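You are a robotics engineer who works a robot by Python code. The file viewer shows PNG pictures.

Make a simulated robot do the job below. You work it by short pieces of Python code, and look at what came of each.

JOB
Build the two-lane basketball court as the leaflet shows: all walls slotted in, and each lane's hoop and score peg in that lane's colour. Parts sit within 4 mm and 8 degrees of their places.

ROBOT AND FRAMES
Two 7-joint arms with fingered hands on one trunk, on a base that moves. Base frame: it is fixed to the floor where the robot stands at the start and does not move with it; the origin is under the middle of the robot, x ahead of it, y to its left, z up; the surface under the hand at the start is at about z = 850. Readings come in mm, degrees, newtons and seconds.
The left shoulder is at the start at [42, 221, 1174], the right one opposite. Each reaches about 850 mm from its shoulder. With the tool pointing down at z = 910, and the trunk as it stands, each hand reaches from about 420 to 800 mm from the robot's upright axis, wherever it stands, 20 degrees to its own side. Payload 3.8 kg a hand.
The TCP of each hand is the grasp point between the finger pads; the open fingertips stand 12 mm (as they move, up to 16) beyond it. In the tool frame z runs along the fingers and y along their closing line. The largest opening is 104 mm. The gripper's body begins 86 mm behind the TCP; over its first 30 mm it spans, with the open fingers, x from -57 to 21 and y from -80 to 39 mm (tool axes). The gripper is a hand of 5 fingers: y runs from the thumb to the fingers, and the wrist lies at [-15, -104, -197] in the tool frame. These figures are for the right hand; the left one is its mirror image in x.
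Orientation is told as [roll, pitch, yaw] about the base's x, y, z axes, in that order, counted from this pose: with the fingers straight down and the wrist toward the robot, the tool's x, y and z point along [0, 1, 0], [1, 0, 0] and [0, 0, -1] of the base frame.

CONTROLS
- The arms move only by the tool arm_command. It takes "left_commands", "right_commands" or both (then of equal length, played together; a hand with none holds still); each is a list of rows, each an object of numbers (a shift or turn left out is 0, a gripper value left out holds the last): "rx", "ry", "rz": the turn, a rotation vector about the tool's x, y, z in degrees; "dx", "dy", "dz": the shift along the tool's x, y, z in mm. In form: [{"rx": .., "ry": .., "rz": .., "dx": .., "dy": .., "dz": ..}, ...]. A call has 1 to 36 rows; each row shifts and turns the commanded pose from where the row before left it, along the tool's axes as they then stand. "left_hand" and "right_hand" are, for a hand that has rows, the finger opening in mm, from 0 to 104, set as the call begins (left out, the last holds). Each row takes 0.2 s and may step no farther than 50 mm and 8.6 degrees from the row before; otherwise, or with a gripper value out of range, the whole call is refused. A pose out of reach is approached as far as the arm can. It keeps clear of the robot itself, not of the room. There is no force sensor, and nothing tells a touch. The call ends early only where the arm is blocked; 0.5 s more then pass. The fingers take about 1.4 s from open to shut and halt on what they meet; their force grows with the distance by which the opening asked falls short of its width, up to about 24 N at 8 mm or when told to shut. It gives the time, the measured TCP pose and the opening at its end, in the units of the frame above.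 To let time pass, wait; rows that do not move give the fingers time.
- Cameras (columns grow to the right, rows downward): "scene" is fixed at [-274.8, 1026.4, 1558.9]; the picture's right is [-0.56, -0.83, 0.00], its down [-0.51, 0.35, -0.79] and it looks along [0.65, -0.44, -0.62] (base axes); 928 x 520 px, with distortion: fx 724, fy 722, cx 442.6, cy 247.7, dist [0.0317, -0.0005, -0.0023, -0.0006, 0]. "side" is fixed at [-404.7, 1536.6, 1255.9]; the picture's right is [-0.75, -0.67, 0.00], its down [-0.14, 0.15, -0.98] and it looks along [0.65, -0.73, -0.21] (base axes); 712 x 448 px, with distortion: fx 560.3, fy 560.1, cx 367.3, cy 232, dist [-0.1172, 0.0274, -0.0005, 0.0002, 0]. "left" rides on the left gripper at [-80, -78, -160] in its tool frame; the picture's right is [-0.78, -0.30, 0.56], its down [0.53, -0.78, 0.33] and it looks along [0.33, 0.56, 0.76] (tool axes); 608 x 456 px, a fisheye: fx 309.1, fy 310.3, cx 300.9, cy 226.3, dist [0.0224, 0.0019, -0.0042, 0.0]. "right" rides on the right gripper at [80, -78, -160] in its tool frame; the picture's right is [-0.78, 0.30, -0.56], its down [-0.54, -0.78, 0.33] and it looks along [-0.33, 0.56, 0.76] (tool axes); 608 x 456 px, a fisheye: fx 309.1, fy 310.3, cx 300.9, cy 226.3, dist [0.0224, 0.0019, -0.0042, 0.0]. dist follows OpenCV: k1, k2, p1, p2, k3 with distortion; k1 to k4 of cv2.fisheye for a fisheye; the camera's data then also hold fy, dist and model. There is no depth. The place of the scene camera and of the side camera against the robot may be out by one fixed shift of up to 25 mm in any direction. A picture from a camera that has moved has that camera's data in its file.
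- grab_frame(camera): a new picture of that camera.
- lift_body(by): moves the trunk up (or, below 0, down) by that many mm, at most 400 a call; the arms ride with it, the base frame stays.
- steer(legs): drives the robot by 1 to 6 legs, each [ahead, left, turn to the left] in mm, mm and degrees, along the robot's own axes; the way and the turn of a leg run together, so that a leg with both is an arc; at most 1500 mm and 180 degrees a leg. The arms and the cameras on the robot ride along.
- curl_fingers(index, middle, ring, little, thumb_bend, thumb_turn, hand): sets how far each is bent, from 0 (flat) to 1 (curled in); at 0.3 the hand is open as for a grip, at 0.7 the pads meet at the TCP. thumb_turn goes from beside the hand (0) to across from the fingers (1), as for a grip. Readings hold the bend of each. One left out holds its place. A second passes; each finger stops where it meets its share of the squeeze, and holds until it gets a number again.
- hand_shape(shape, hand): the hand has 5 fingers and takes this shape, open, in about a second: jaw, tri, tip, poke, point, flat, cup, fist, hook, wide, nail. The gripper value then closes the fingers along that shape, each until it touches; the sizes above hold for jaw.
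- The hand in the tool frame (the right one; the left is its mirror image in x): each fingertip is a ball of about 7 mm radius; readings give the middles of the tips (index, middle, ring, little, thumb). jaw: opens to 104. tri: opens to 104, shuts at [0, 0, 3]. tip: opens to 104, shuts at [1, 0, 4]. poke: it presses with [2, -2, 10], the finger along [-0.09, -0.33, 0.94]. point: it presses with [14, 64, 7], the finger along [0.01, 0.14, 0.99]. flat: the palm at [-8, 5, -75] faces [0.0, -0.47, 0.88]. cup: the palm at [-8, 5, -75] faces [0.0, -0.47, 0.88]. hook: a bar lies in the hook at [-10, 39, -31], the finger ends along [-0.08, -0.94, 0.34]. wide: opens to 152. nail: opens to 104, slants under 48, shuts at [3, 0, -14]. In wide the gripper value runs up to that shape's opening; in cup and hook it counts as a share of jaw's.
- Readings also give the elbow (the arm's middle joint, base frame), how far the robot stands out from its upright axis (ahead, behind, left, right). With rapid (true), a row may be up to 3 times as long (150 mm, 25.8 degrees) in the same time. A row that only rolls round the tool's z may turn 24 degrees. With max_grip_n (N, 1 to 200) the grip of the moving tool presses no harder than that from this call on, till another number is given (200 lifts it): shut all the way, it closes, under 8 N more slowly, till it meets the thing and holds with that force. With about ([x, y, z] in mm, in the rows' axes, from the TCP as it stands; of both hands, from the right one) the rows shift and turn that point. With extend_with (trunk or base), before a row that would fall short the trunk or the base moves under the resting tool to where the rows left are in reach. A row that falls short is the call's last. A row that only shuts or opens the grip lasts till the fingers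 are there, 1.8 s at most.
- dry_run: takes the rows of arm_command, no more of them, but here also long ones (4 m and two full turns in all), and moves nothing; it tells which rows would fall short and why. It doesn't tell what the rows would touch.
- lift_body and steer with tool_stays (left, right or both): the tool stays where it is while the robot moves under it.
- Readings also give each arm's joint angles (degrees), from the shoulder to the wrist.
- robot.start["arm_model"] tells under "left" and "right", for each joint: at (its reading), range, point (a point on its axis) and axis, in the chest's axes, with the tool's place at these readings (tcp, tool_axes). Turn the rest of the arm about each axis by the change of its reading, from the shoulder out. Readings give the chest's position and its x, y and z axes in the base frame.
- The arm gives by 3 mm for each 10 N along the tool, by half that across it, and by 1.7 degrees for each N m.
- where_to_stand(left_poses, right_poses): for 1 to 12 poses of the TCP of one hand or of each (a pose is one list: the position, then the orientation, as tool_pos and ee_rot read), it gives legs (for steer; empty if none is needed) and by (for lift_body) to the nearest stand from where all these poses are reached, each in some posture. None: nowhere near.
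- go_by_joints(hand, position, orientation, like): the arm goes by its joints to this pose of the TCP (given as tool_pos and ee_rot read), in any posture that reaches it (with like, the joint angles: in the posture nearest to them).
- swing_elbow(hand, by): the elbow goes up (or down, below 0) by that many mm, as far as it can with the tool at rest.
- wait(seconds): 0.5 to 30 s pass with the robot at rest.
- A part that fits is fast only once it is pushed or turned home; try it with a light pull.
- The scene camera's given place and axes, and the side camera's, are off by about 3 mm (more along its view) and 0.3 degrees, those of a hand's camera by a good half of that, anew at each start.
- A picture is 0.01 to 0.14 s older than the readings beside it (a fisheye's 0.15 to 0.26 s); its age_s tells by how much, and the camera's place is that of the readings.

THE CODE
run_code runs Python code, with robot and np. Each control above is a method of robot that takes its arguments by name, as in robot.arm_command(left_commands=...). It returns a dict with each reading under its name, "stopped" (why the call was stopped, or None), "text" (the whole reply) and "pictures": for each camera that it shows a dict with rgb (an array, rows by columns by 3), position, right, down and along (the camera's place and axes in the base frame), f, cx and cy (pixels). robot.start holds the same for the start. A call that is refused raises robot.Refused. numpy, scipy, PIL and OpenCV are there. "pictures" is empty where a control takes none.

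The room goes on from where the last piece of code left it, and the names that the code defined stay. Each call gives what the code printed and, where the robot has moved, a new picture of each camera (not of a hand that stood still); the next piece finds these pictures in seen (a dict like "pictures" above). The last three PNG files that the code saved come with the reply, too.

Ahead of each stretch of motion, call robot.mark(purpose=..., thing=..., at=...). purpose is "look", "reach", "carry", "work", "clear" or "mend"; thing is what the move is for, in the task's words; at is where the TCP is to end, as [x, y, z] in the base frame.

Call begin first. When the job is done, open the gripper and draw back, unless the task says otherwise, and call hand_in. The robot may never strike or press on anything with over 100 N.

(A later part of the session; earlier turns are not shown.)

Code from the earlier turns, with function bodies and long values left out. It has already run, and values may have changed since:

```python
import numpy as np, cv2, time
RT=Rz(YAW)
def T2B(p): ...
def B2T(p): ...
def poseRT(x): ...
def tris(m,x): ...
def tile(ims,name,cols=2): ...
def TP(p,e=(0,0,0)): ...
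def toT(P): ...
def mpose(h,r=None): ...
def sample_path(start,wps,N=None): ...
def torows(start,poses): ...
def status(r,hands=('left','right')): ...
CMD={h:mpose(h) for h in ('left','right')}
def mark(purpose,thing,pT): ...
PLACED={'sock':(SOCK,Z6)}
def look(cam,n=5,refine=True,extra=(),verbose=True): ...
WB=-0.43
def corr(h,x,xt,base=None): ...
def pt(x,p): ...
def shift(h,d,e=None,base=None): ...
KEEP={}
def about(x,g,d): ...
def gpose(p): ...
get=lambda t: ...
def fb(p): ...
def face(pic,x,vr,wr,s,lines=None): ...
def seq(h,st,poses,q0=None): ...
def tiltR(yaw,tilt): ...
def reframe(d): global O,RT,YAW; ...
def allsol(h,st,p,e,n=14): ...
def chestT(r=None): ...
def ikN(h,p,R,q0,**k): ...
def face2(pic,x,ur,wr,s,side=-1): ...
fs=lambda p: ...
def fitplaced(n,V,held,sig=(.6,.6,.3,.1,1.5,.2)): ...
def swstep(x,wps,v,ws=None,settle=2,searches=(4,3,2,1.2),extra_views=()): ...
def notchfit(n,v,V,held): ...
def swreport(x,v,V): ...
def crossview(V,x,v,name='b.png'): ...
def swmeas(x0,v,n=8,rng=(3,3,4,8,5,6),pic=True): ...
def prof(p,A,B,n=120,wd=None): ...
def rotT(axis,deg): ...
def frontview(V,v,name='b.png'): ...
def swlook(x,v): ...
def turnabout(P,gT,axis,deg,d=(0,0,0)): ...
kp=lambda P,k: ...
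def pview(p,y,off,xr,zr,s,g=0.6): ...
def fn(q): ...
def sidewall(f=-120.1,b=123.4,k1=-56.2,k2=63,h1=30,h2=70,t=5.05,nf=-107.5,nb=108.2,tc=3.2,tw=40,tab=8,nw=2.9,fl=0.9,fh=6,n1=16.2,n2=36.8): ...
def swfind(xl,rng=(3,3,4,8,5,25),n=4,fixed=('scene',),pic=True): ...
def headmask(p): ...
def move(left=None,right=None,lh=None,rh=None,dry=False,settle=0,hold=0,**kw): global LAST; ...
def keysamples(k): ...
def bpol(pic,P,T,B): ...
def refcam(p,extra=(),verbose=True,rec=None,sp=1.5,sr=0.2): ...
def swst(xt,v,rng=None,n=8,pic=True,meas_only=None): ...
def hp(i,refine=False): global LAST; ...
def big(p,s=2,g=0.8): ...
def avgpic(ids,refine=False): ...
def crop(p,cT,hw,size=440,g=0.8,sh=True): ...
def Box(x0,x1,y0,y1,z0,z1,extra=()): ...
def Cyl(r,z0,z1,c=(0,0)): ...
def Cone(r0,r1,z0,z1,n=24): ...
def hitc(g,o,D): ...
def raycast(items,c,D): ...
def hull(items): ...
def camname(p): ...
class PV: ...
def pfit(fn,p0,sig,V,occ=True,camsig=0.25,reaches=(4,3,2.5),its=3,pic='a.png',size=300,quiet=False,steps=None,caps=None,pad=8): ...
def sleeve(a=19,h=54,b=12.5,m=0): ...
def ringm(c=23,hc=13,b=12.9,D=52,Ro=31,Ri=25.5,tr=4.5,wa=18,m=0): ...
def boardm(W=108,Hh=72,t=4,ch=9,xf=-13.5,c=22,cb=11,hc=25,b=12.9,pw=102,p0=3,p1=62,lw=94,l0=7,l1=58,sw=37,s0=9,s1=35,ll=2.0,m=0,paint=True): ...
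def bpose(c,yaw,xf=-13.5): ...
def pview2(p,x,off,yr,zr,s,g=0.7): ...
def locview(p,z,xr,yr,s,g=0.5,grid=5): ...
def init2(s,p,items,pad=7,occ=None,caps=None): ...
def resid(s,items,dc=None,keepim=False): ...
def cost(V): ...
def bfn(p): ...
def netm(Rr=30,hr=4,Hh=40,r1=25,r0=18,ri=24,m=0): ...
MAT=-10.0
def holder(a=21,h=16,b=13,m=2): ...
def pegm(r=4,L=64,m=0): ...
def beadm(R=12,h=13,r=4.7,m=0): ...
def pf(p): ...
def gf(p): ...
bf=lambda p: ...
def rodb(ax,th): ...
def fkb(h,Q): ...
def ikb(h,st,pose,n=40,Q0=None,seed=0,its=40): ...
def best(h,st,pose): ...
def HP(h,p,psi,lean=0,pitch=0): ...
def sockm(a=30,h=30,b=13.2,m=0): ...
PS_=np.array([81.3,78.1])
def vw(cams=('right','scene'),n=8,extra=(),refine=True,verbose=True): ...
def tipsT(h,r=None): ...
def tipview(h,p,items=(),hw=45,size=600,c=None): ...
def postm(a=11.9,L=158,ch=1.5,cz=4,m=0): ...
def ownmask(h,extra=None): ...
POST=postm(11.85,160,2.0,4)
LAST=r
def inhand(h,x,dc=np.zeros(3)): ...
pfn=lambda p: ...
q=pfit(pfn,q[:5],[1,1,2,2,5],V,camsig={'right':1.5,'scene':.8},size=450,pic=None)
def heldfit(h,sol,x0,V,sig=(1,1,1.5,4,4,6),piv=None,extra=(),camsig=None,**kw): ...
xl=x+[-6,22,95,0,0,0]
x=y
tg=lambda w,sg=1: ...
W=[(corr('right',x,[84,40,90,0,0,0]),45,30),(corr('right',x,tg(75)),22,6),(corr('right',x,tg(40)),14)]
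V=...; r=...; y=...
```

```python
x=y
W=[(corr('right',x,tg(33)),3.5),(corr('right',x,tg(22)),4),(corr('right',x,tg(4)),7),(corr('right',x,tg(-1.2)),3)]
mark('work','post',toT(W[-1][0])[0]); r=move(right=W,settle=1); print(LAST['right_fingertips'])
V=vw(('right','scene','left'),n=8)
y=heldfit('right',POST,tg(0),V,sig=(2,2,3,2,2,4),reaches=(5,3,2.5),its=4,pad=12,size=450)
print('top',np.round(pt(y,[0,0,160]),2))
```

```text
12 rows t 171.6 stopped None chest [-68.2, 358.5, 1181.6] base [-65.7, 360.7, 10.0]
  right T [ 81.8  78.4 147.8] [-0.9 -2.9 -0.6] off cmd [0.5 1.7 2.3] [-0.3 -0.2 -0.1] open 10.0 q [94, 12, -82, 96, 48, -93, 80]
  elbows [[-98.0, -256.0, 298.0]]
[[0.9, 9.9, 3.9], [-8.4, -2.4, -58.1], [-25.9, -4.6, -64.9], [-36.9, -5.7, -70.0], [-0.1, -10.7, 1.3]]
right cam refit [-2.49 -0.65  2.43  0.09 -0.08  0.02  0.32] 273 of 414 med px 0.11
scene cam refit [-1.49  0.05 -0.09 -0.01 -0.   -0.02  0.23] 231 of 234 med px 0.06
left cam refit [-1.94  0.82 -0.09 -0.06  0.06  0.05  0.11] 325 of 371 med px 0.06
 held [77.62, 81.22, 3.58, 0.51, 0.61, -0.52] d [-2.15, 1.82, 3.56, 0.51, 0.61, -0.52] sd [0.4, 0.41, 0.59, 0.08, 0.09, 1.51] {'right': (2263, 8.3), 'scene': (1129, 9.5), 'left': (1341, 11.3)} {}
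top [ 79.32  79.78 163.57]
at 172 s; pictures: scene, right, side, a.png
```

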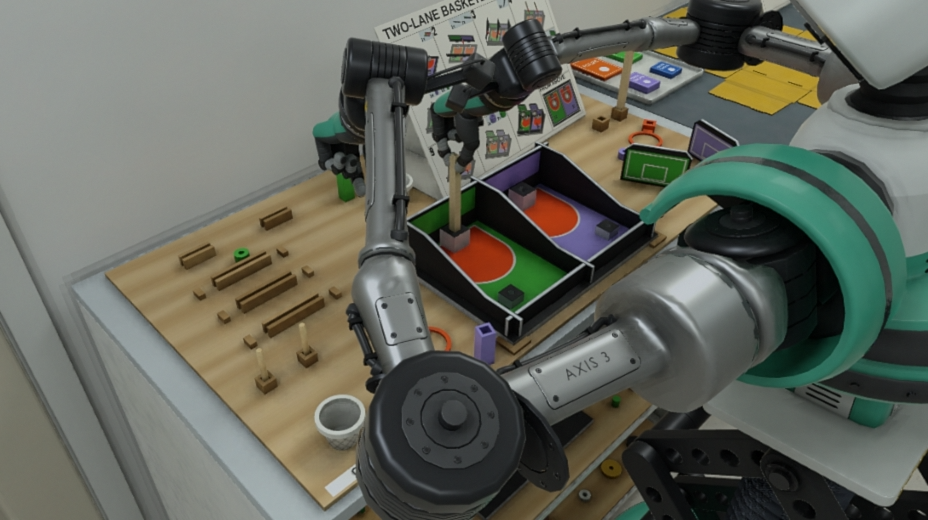

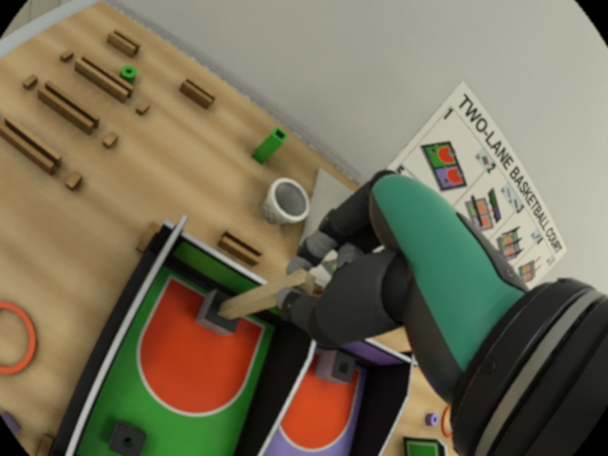

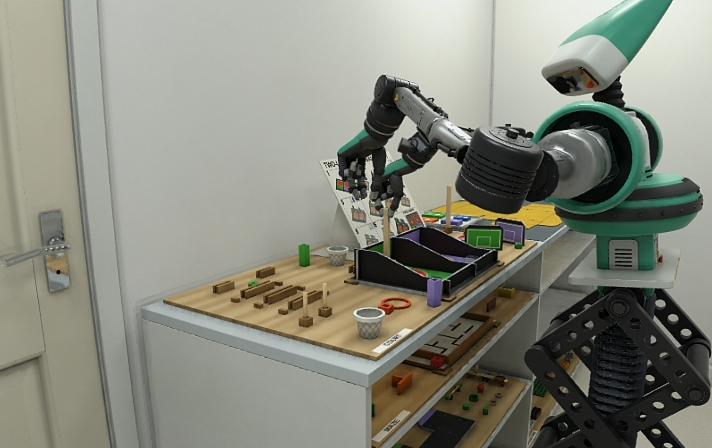

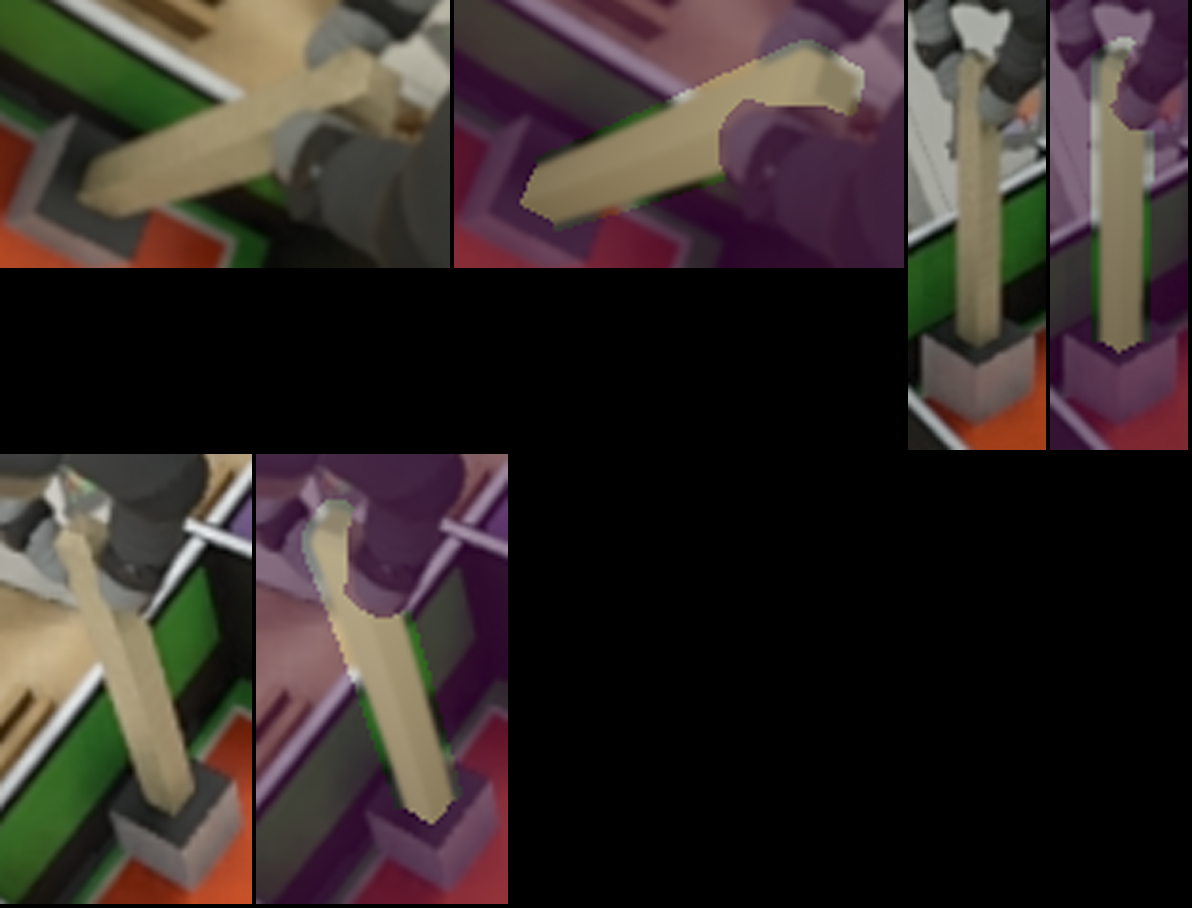

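```python
SKT=sockm(30.6,30.3,13.2,m=10)
def occw(): return np.concatenate([tris(m,x) for k,(m,x) in PLACED.items() if k!='sock'])
skx=lambda sg:[PS_[0],sg*PS_[1],WB,0,0,0]
y=heldfit('right',POST,tg(0),V,sig=(2,2,3,2,2,4),reaches=(4,3,2.5),its=4,pad=12,size=450,extra=[(SKT,skx(1))],occ=occw())
print('top',np.round(pt(y,[0,0,160]),2))
```

```text
held [79.85, 78.86, 0.86, 0.35, 0.52, -1.77] d [-0.17, -0.17, 0.84, 0.35, 0.52, -1.77] sd [0.33, 0.33, 0.49, 0.07, 0.05, 0.85] {'right': (3312, 8.6), 'scene': (1789, 7.8), 'left': (2061, 9.5)} {'right': [0.4, -0.3, -0.2]}
top [ 81.27  77.85 160.85]
at 172 s; pictures: a.png
```

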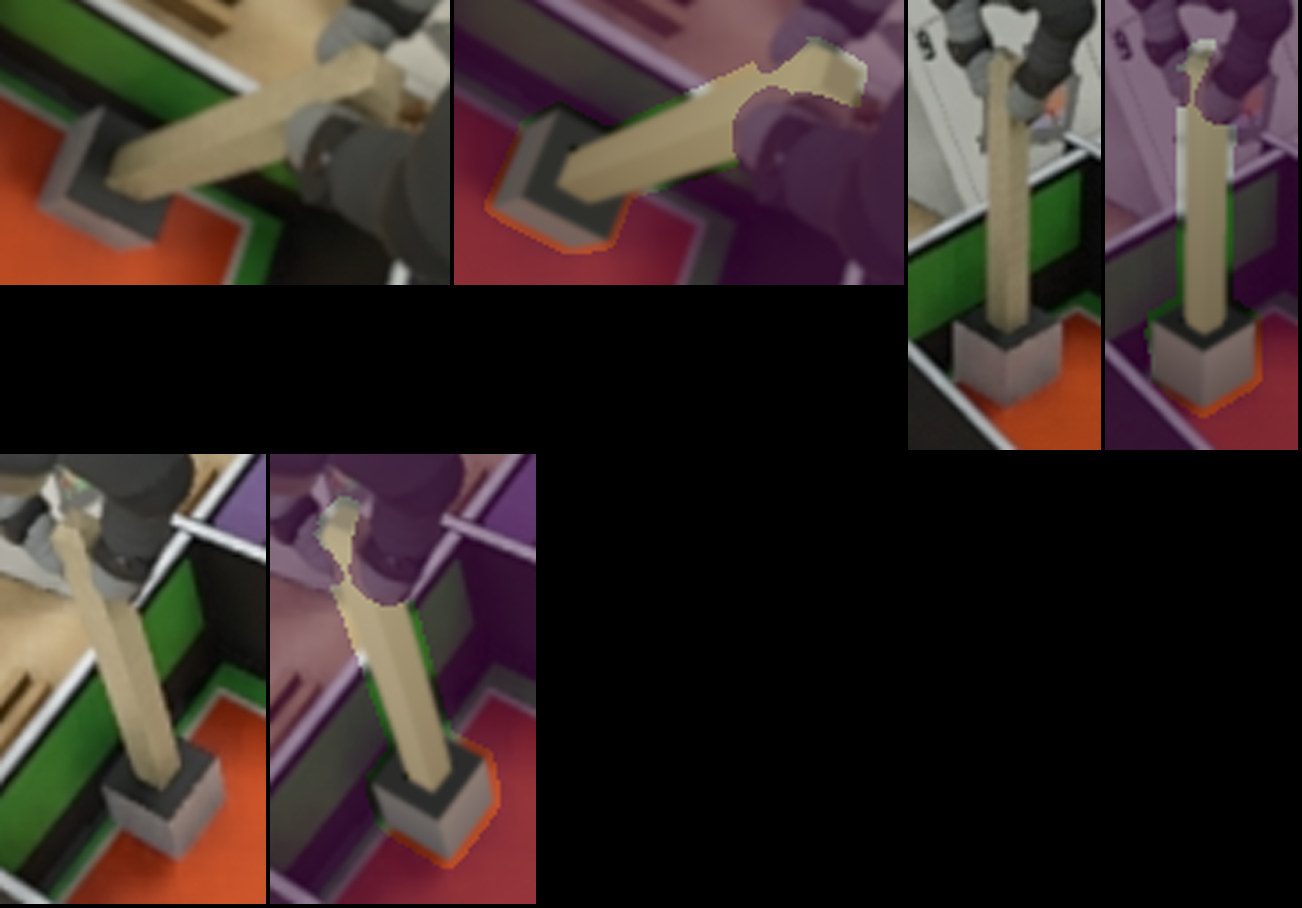

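```python
POSTL=y.copy()
def letgo(h,w,thing,to,up=1.0,hold=1):
    mark('clear',thing,to); r=move(**{h:[(shift(h,[0,0,up]),3)],h[0]+'h':w},hold=hold); print('  tips',r[h+'_fingertips']); return r
pT,e=toT(CMD['right'])
W=[(TP([pT[0],pT[1],192],e),18,14),(HP('right',[150,-440,196],0),48,22),(HP('right',[154.3,-459.4,166],0),18,4),(HP('right',[154.3,-459.4,138],0),10)]
r=robot.dry_run(right_commands=torows(CMD['right'],sample_path(CMD['right'],W))); print(r['text'])
if 'every row is in reach' in r['text']:
    letgo('right',36,'post',[pT[0],pT[1],192])
    mark('reach','second post',[154.3,-459.4,138]); r=move(right=W,settle=1)
    V=vw(('right','scene'),n=6)
    pfn=lambda p:[(POST,[p[0],p[1],MAT,p[2],p[3],p[4]]),(holder(23.6,19.6),[p[0],p[1],MAT,0,0,0])]
    q=pfit(pfn,[154.4,-456,0.8,0.2,0],[3,3,1,1,3],V,camsig={'right':1.5,'scene':.8},size=450,reaches=(5,3,2.5),its=4,pic=None); x=np.array(pfn(q)[0][1])
    tp,R=mpose('right'); g=pt(x,[0,0,144])-pfit.DC['right']; print('post at the tips, tool frame',np.round(R.T@(T2B(g)-tp),1),LAST['right_fingertips'])
    tile([tipview('right',V[k],[(POST,x)],size=450) for k in V]+pfit.ims,'a.png',4)
```

```text
every row is in reach
right fingertips at the last pose, as now bent (base frame): [[596.0, 11.0, 1004.0], [585.0, 0.0, 1066.0], [585.0, -17.0, 1073.0], [586.0, -29.0, 1078.0], [575.0, 6.0, 1006.0]]
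2 rows t 173.5 stopped None chest [-67.7, 358.5, 1181.5] base [-65.7, 360.7, 10.0]
  right T [ 81.6  78.7 146.2] [-1.  -2.8 -0.6] off cmd [ 0.2  1.9 -0.3] [-0.4 -0.1 -0.1] open 38.3 q [94, 12, -82, 96, 48, -93, 80]
  elbows [[-100.0, -254.0, 297.0]]
  tips [[-0.1, 24.8, 3.7], [-9.2, -4.7, -46.4], [-24.2, -7.4, -54.1], [-36.1, -6.8, -61.9], [0.1, -26.3, 1.7]]
20 rows t 177.6 stopped None chest [-68.1, 358.6, 1182.3] base [-65.7, 360.6, 10.0]
  right T [ 155.2 -458.9  138.3] [-0.3 -0.4  0.1] off cmd [0.9 0.5 0.3] [-0.3 -0.4  0.1] open 38.5 q [82, 72, -67, 82, 78, -61, 9]
  elbows [[-275.0, -493.0, 292.0]]
rightscene cam refit [-1.41 -0.07 -0.12 -0.01 -0.   -0.01  0.22] 231 of 234 med px 0.07
 pfit [154.27, -456.54, 0.92, 0.49, 1.07] 
   sd [0.74, 0.83, 0.08, 0.09, 1.22] {'right': (3376, 7.9), 'scene': (1291, 7.2)} {'right': [-0.5, -0.2, -0.8]}
post at the tips, tool frame [0.3 0.8 3.5] [[-0.1, 24.8, 3.7], [-9.2, -4.7, -46.4], [-24.2, -7.4, -54.1], [-36.1, -6.8, -61.9], [0.1, -26.3, 1.7]]
at 178 s; pictures: scene, right, side, a.png
```

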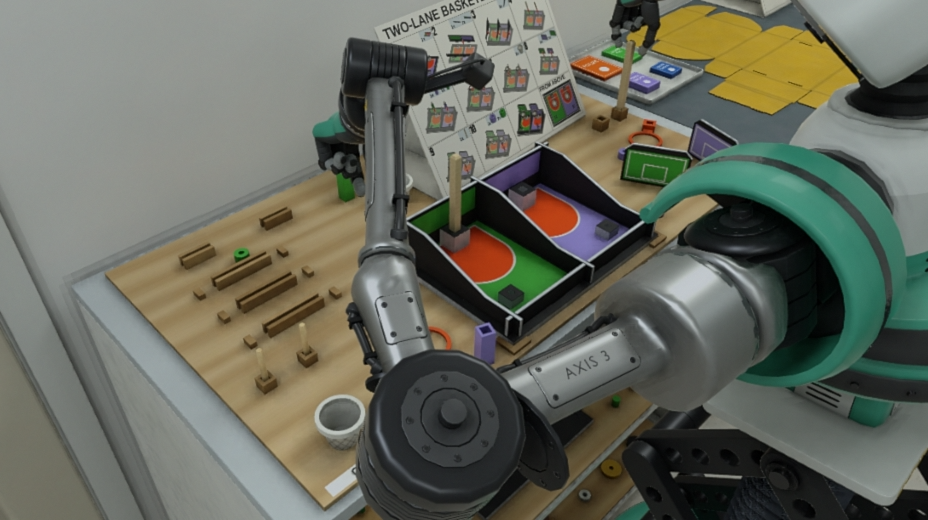

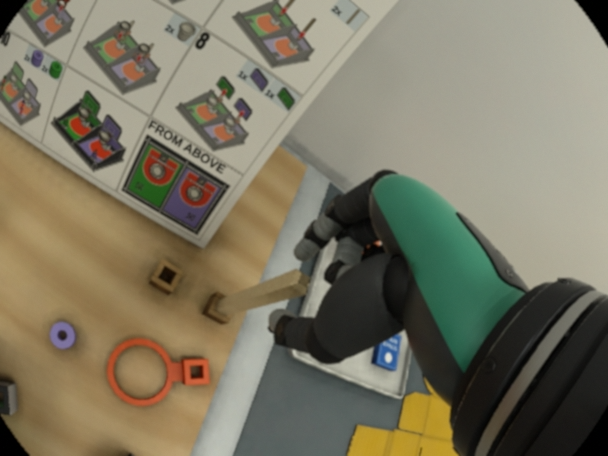

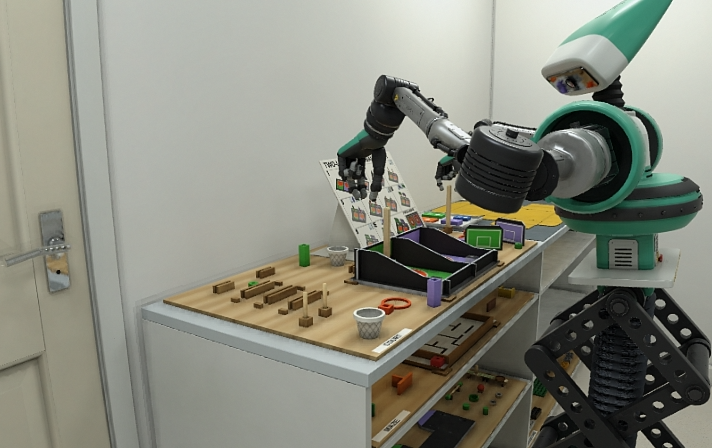

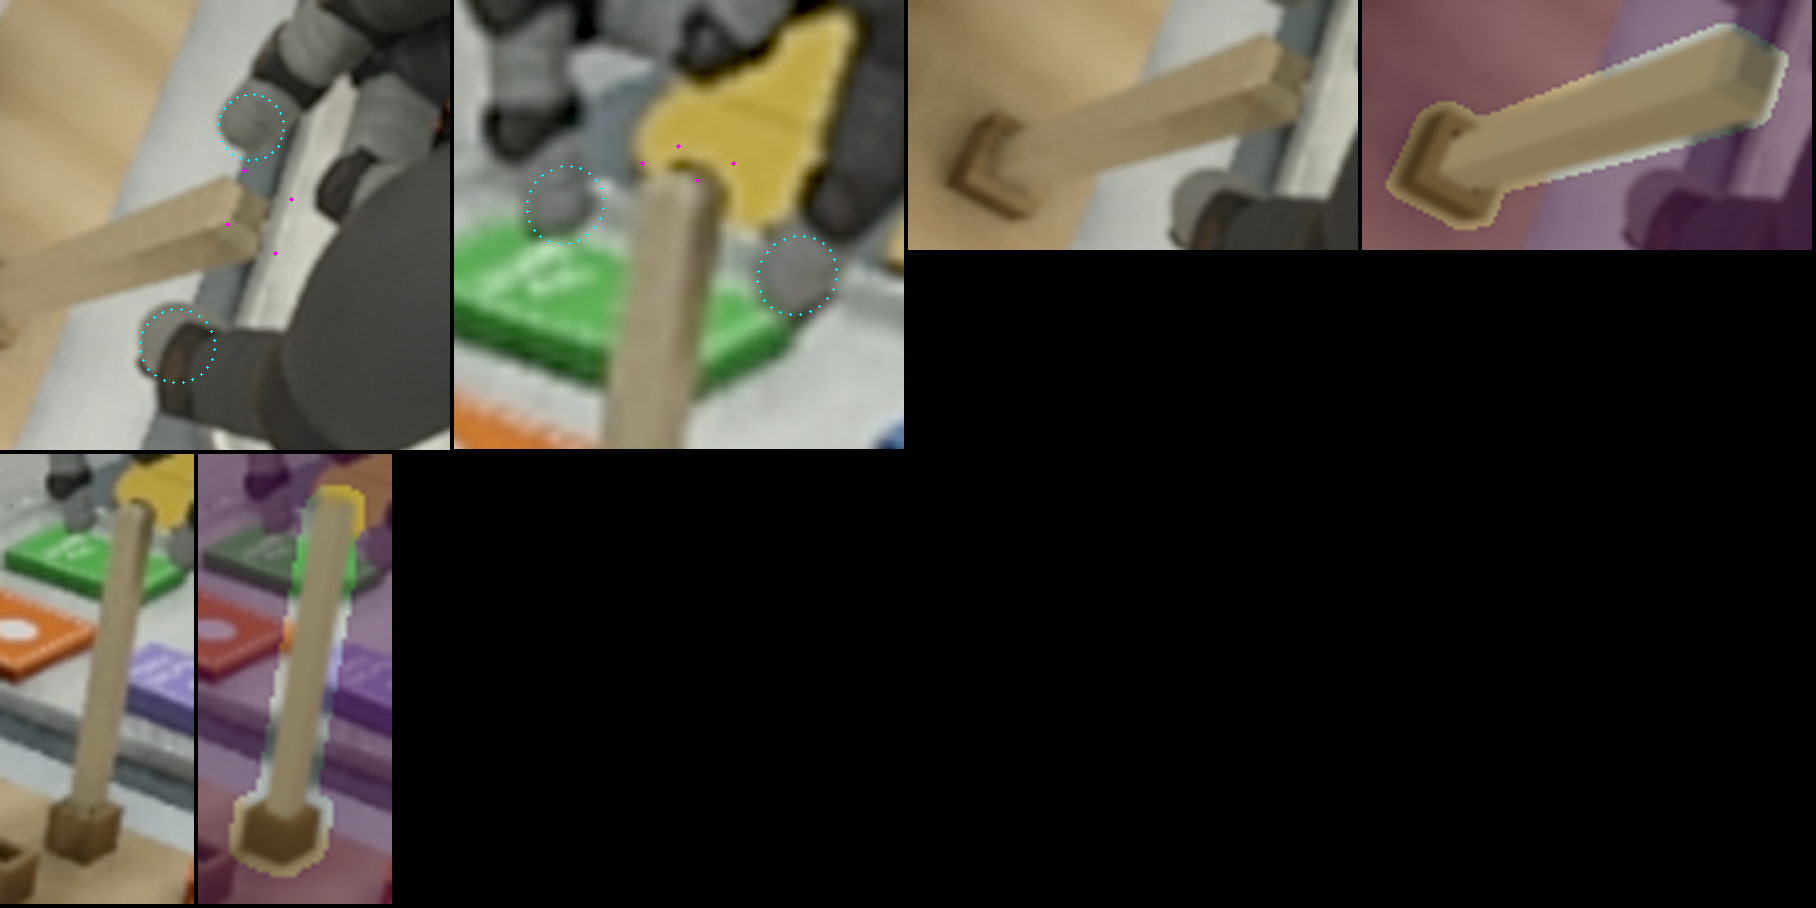

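```python
KEEP['right_ring']=V['right']
def pinch(h,n=10):
    global LAST
    r=robot.arm_command(**{h+'_commands':[{}],h+'_hand':0,'max_grip_n':n}); LAST=r; print(' pinch t',r['time_s'],'open',r[h+'_gripper_width'],r[h+'_fingertips'],r['stopped']); return r
r=pinch('right',10)
if 7<r['right_gripper_width']<14:
    g=B2T(mpose('right')[0])-[0,0,4]; x1=about(x,g,[0,0,0,0,3.1-x[4],0])
    W=[(shift('right',[0,0,24]),8,3),(corr('right',x1,[140,-435,88,0,1.5,0]),24,25),(corr('right',x1,[84,-115,92,0,0,0]),45,28),(corr('right',x1,[79,-78.1,74,0,0,0]),22,6),(corr('right',x1,[80.5,-78.1,40,0,0,0]),14)]
    mark('carry','second post',toT(W[-1][0])[0]); r=move(right=W,settle=2); print(LAST['right_fingertips'])
    V=vw(('right','scene','left'),n=8)
    y=heldfit('right',POST,tg(40,-1),V,sig=(2,2,2,3,3,4),reaches=(7,5,3,2.5),its=4,pad=14,size=450,extra=[(SKT,skx(-1))],occ=occw())
    print('bottom',np.round(pt(y,[0,0,0]),2))
```

```text
pinch t 179.9 open 8.1 [[2.3, 5.8, 2.6], [-9.5, -4.7, -53.2], [-24.2, -7.0, -60.6], [-35.9, -8.1, -66.5], [-1.4, -12.2, 2.4]] None
21 rows t 184.3 stopped None chest [-66.9, 359.3, 1177.3] base [-65.7, 360.7, 10.0]
  right T [ 78.6 -77.4 188.4] [-1.2 -3.3 -0.9] off cmd [-0.4  1.1  0.4] [-0.3 -0.2  0.1] open 7.7 q [95, 40, -76, 115, 56, -91, 71]
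  elbows [[-146.0, -388.0, 305.0]]
[[1.9, 7.0, 3.6], [-8.9, -2.4, -59.2], [-24.6, -4.6, -65.8], [-37.2, -5.2, -71.0], [1.4, -12.4, 2.0]]
right cam refit [-2.59 -0.3   0.64  0.09 -0.21  0.08  0.25] 407 of 528 med px 0.09
scene cam refit [-1.39 -0.09 -0.15 -0.   -0.   -0.01  0.23] 231 of 234 med px 0.07
left cam refit [-2.07  0.98 -0.28 -0.08  0.06  0.04  0.12] 316 of 371 med px 0.06
 held [81.45, -76.95, 40.58, 1.09, -0.08, -0.33] d [-0.07, -1.57, 0.56, 1.09, -0.08, -0.33] sd [0.21, 0.29, 0.34, 0.1, 0.06, 0.99] {'right': (3132, 6.7), 'scene': (1852, 8.1), 'left': (2103, 8.4)} {'right': [0.5, -0.5, 0.1]}
bottom [ 81.45 -76.95  40.58]
at 184 s; pictures: scene, right, side, a.png
```

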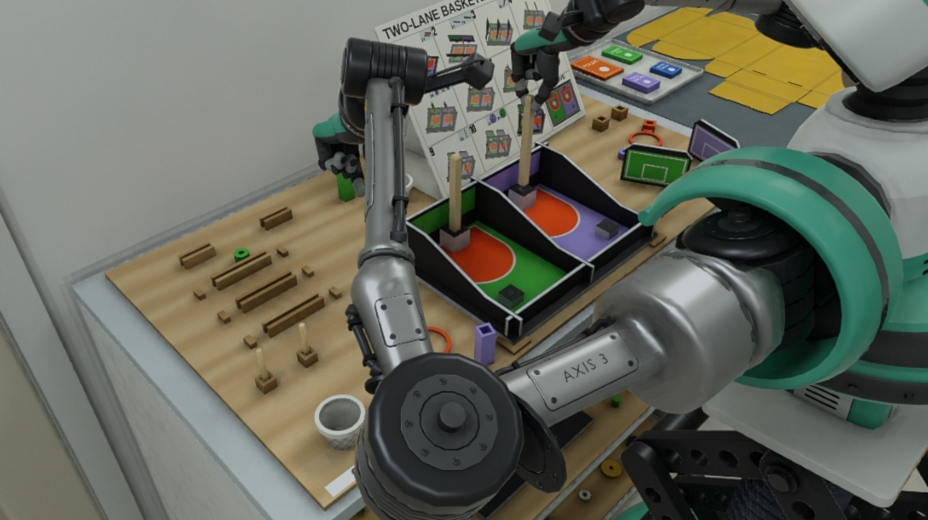

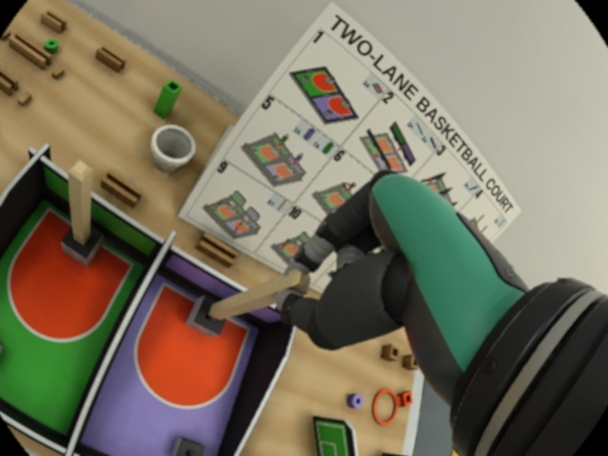

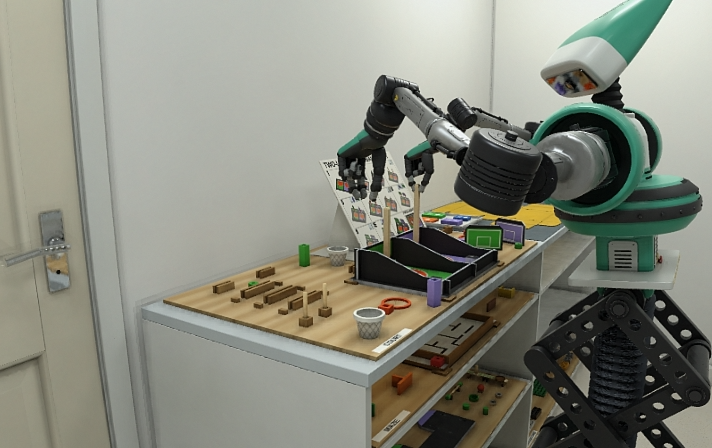

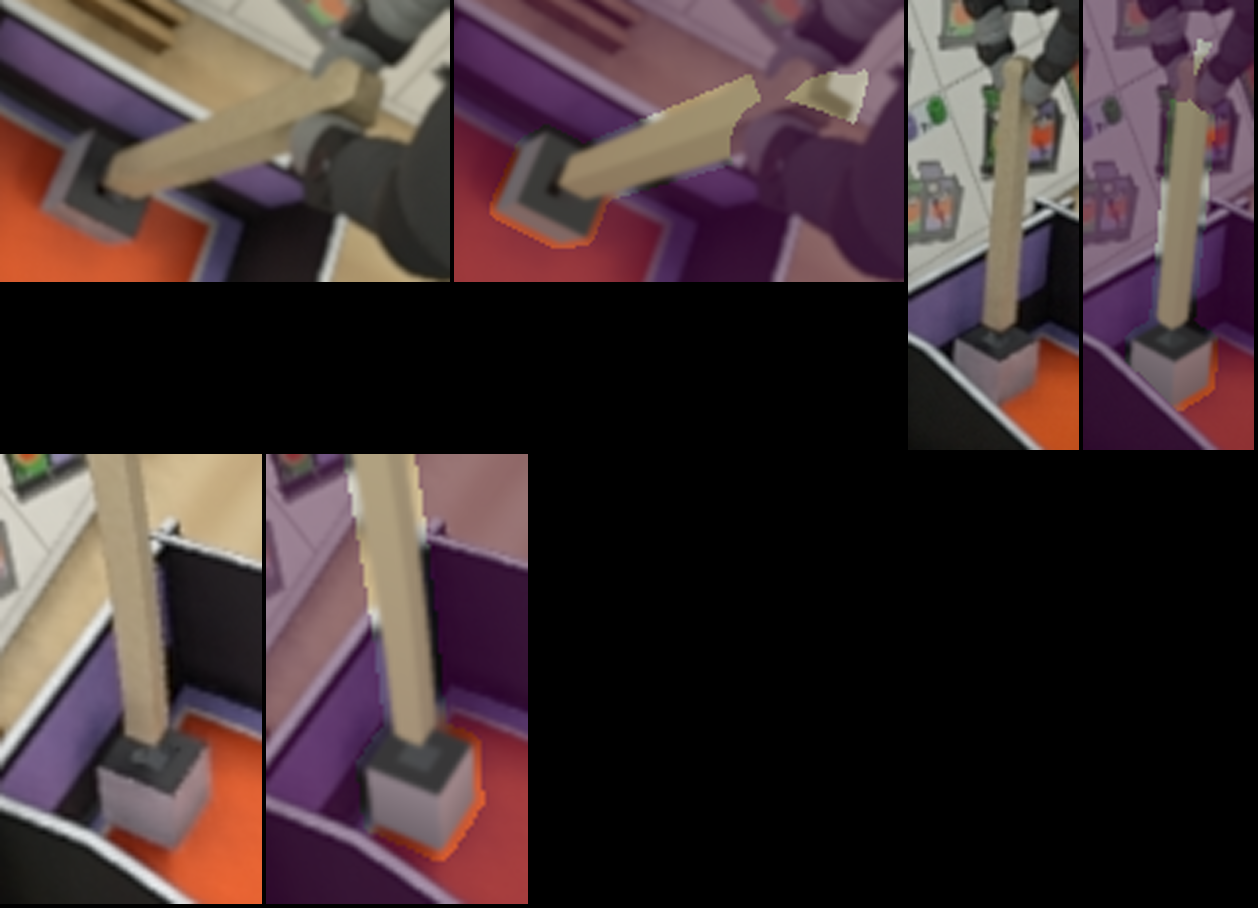

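```python
x=y
W=[(corr('right',x,tg(33,-1)),3.5),(corr('right',x,tg(22,-1)),4),(corr('right',x,tg(4,-1)),7),(corr('right',x,tg(-1.2,-1)),3)]
mark('work','second post',toT(W[-1][0])[0]); r=move(right=W,settle=1); print(LAST['right_fingertips'])
V=vw(('right','scene','left'),n=8)
y=heldfit('right',POST,tg(0,-1),V,sig=(2,2,3,2,2,4),reaches=(4,3,2.5),its=4,pad=12,size=450,extra=[(SKT,skx(-1))],occ=occw())
print('top',np.round(pt(y,[0,0,160]),2)); POSTR=y.copy()
def postfit(sg,V,extra=(),x0=None,**kw):
    """a standing post: its foot is held by the socket"""
    x0=np.array(tg(0,sg) if x0 is None else x0,float); g=np.array([PS_[0],sg*PS_[1],15.])
    d=pfit(lambda p:[(POST,about(x0,g,p)),(SKT,skx(sg))]+list(extra),np.zeros(6),(.4,.4,.7,1.5,1.5,2),V,camsig=0.3,quiet=True,occ=occw(),reaches=(4,3,2.5),its=4,pad=10,**kw); y=about(x0,g,d)
    print(' post',np.round(y,2).tolist(),'top',np.round(pt(y,[0,0,160]),2).tolist(),'sd',np.round(pfit.sd,2).tolist(),{k:np.round(v,1).tolist() for k,v in pfit.DC.items() if np.abs(v).max()>0.35}); return y
POSTL=postfit(1,V,pic='b.png',size=450)
```

```text
12 rows t 187.0 stopped None chest [-67.2, 359.1, 1180.4] base [-65.7, 360.7, 10.0]
  right T [ 79.7 -77.4 146.2] [-2.1 -2.9 -0.7] off cmd [ 0.6 -0.5  0. ] [-0.1  0.1 -0.1] open 8.2 q [92, 40, -80, 115, 51, -89, 73]
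  elbows [[-149.0, -388.0, 291.0]]
[[2.5, 5.0, 3.2], [-8.9, -2.4, -59.2], [-24.6, -4.6, -65.8], [-37.2, -5.2, -71.0], [2.3, -12.0, 2.2]]
right cam refit [-2.47 -1.1   1.61  0.13 -0.22  0.15  0.21] 359 of 525 med px 0.1
scene cam refit [-1.43 -0.05 -0.14 -0.01 -0.   -0.02  0.23] 231 of 234 med px 0.06
left cam refit [-3.07  0.88  0.12 -0.08  0.02  0.04  0.12] 316 of 371 med px 0.05
 held [78.72, -77.11, 1.08, -0.46, 0.82, -3.97] d [-0.43, 2.07, 1.08, -0.46, 0.82, -3.97] sd [0.18, 0.25, 0.46, 0.13, 0.08, 1.28] {'right': (3137, 7.6), 'scene': (1479, 8.0), 'left': (1793, 8.3)} {'right': [0.5, -0.7, 0.0], 'left': [0.5, -0.1, 0.2]}
top [ 81.09 -76.   161.06]
 post [80.87, 78.26, 0.21, 0.18, -0.05, 0.43] top [80.75, 77.74, 160.21] sd [0.12, 0.1, 0.23, 0.04, 0.05, 0.68] {'right': [0.4, -0.3, -0.0]}
at 187 s; pictures: scene, right, side, a.png, b.png
```

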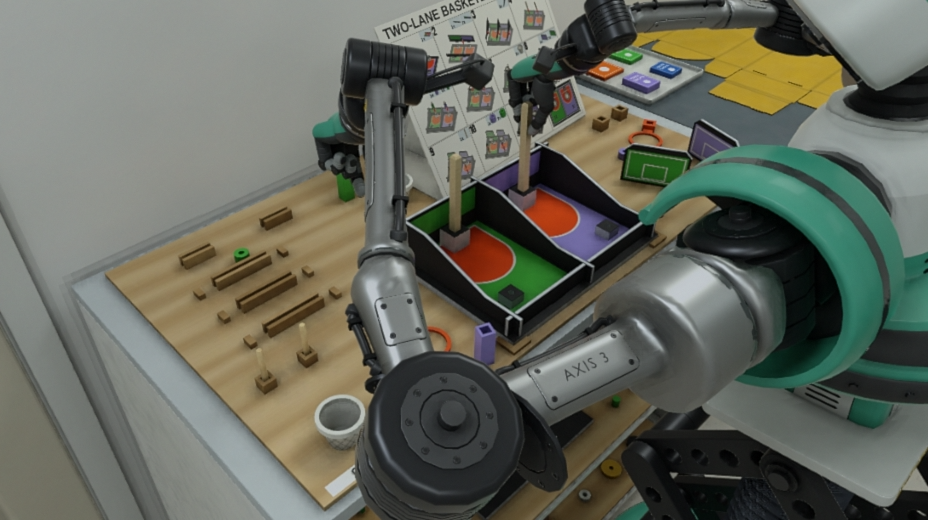

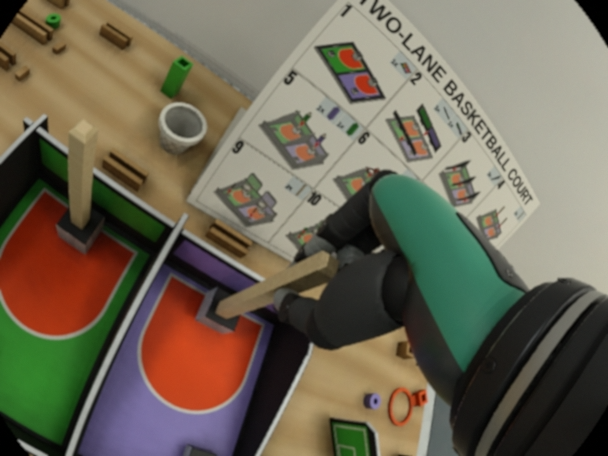

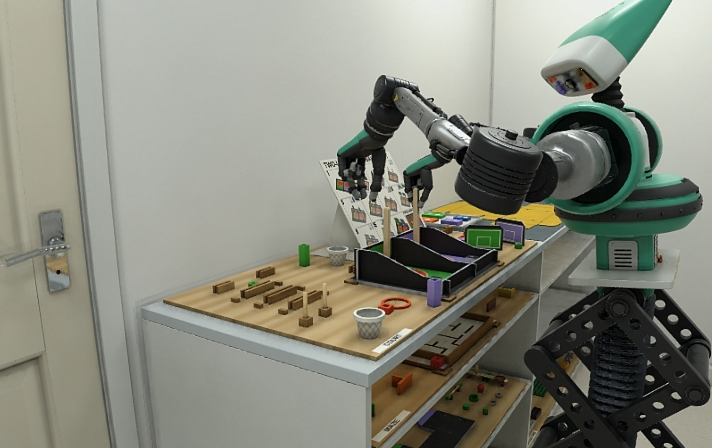

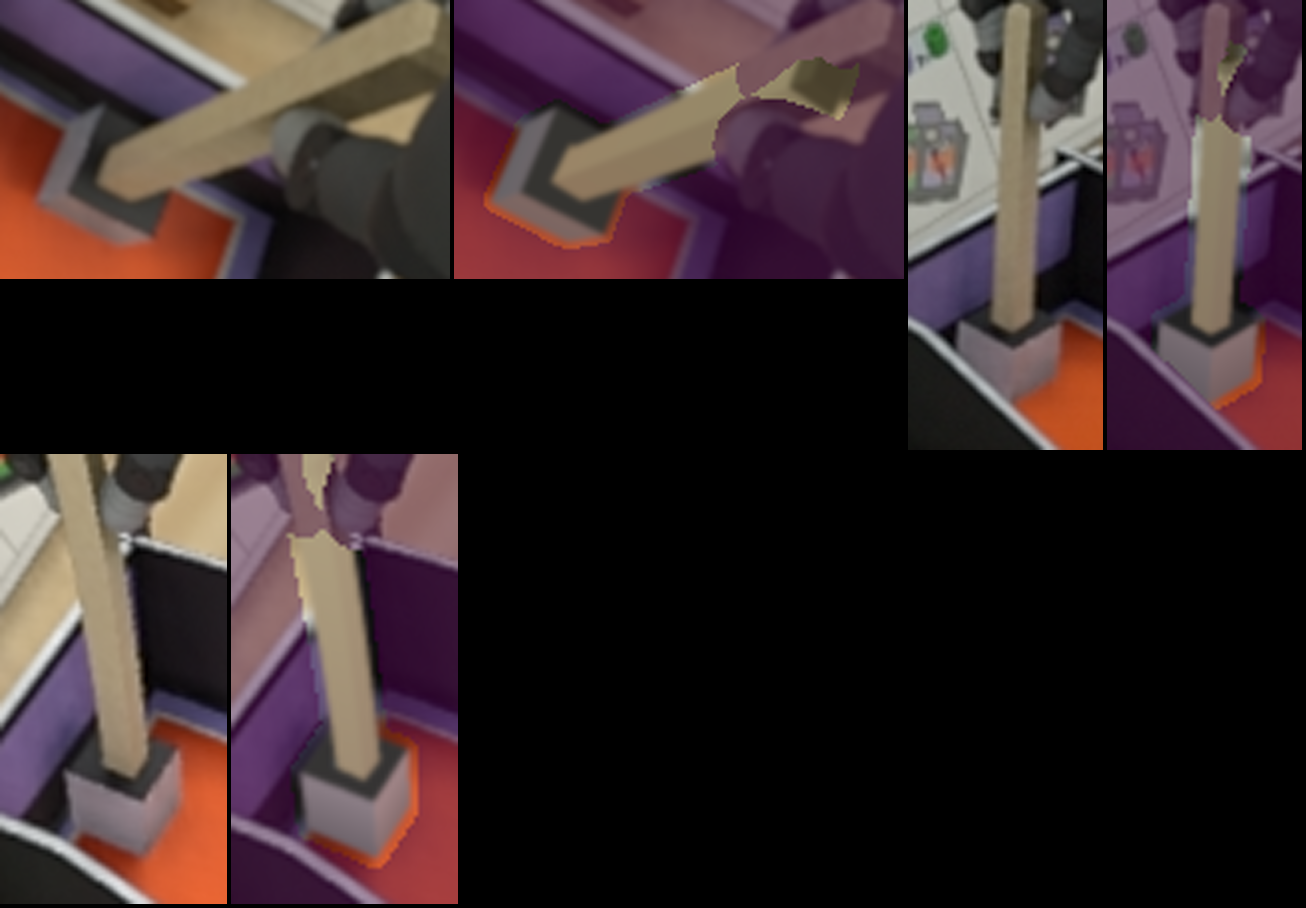

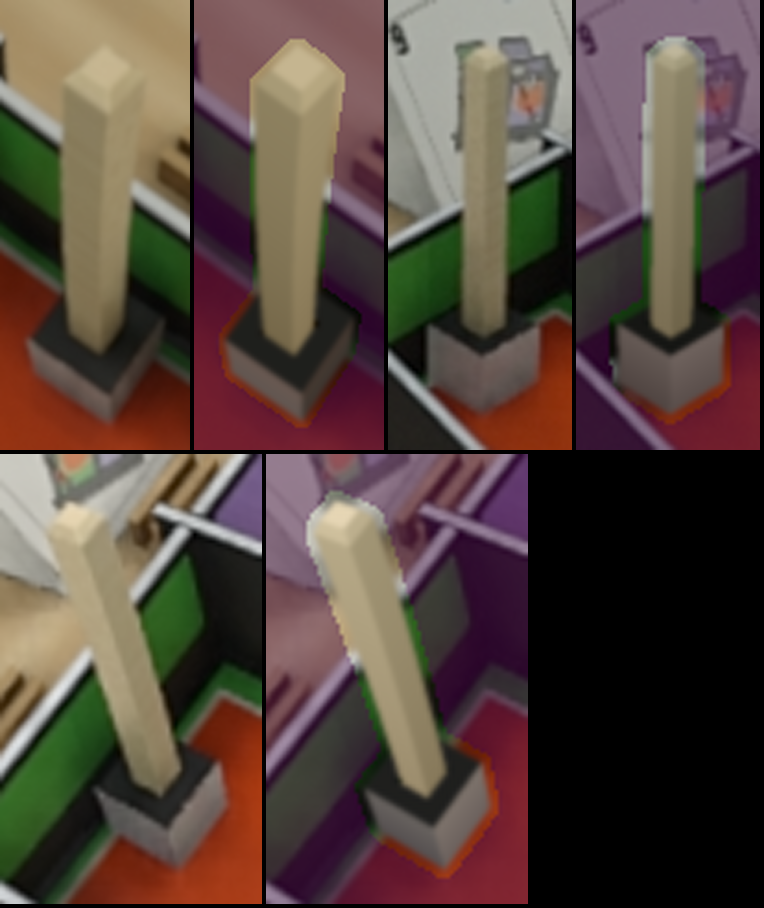

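```python
x0=np.array([79.2,-77.3,29.5,-0.4,0.8,-2])
y=heldfit('right',POST,x0,V,sig=(2,2,1.5,2,2,8),reaches=(4,3,2.5),its=5,pad=12,size=450,extra=[(SKT,skx(-1))],occ=occw(),piv=x0[:3],pic=None)
print('top',np.round(pt(y,[0,0,160]),2))
tile([crop(V[k],[81,-78,32],22,size=560,g=0.55) for k in V],'b.png',3); tile(pfit.ims,'a.png',6)
for k in V:
    yy=heldfit('right',POST,y,{k:V[k]},sig=(2,2,0,2,2,8),reaches=(3,2.5),its=4,pad=12,extra=[(SKT,skx(-1))],occ=occw(),piv=x0[:3],pic=None)
```

```text
held [77.47, -75.18, 31.16, -1.33, 0.57, -2.72] d [-1.73, 2.12, 1.66, -0.94, -0.19, -0.7] sd [0.2, 0.23, 0.37, 0.08, 0.09, 0.91] {'right': (4248, 13.0), 'scene': (1784, 8.4), 'left': (1894, 7.6)} {'right': [0.4, -0.4, 0.1]}
top [ 79.24 -71.53 191.11]
 held [77.1, -75.04, 31.11, -2.18, -0.07, 0.39] d [-0.24, 0.21, 0.0, -0.87, -0.6, 3.11] sd [0.24, 0.17, 0.0, 0.09, 0.1, 0.77] {'right': (4447, 14.6)} {}
 held [77.29, -75.14, 31.16, -1.72, 0.93, -0.61] d [-0.12, 0.09, 0.0, -0.37, 0.37, 2.11] sd [0.35, 0.42, 0.0, 0.16, 0.11, 1.92] {'scene': (1881, 8.2)} {}
 held [77.32, -74.93, 31.17, -1.12, 0.57, -6.66] d [-0.3, 0.14, 0.0, 0.21, -0.01, -3.95] sd [0.2, 0.34, 0.0, 0.3, 0.2, 2.32] {'left': (1908, 8.4)} {}
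at 187 s; pictures: b.png, a.png
```

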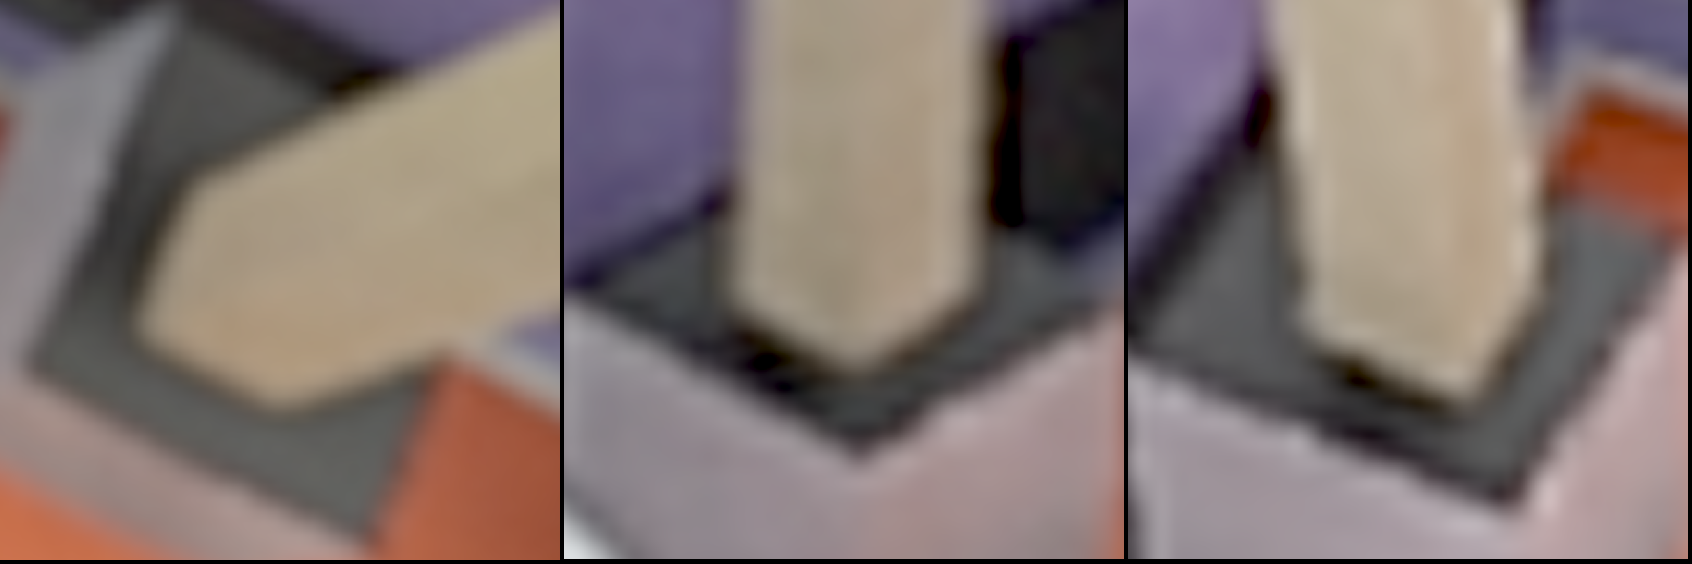

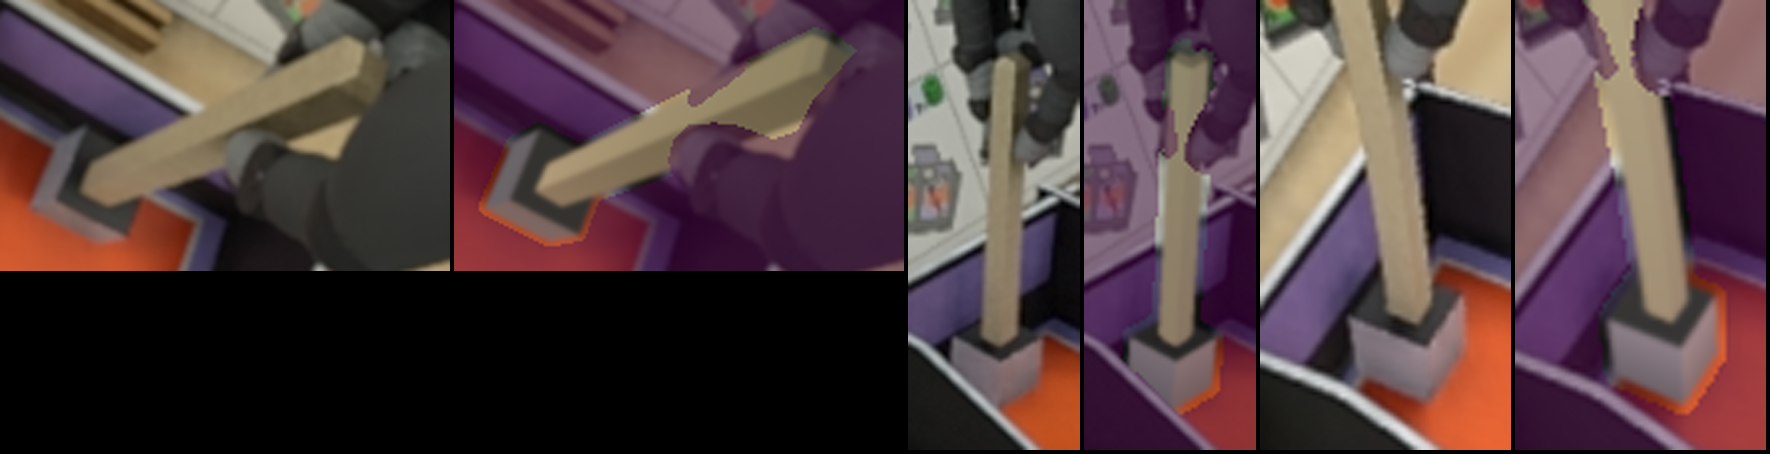

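```python
V['side']=vw(('side',))['side']
tile([tipview('right',V[k],[(POST,y)],size=600,hw=40,c=B2T(mpose('right')[0])+[0,0,10]) for k in V],'a.png',2)
print(LAST['right_bend'],np.round(tipsT('right'),1), B2T(V['right']['position']))
pn=look('right',4,refine=False); print(B2T(pn['position']))
```

```text
[0.71, 1.0, 1.0, 1.0, 0.65, 1.0] [[  84.9  -75.1  143.2]
 [  74.2  -84.1  205.5]
 [  71.5  -99.5  212.6]
 [  70.5 -111.9  218.2]
 [  67.9  -75.1  143.3]] [ -6.75  12.51 302.16]
[ -4.12  13.18 300.55]
at 187 s; pictures: a.png
```

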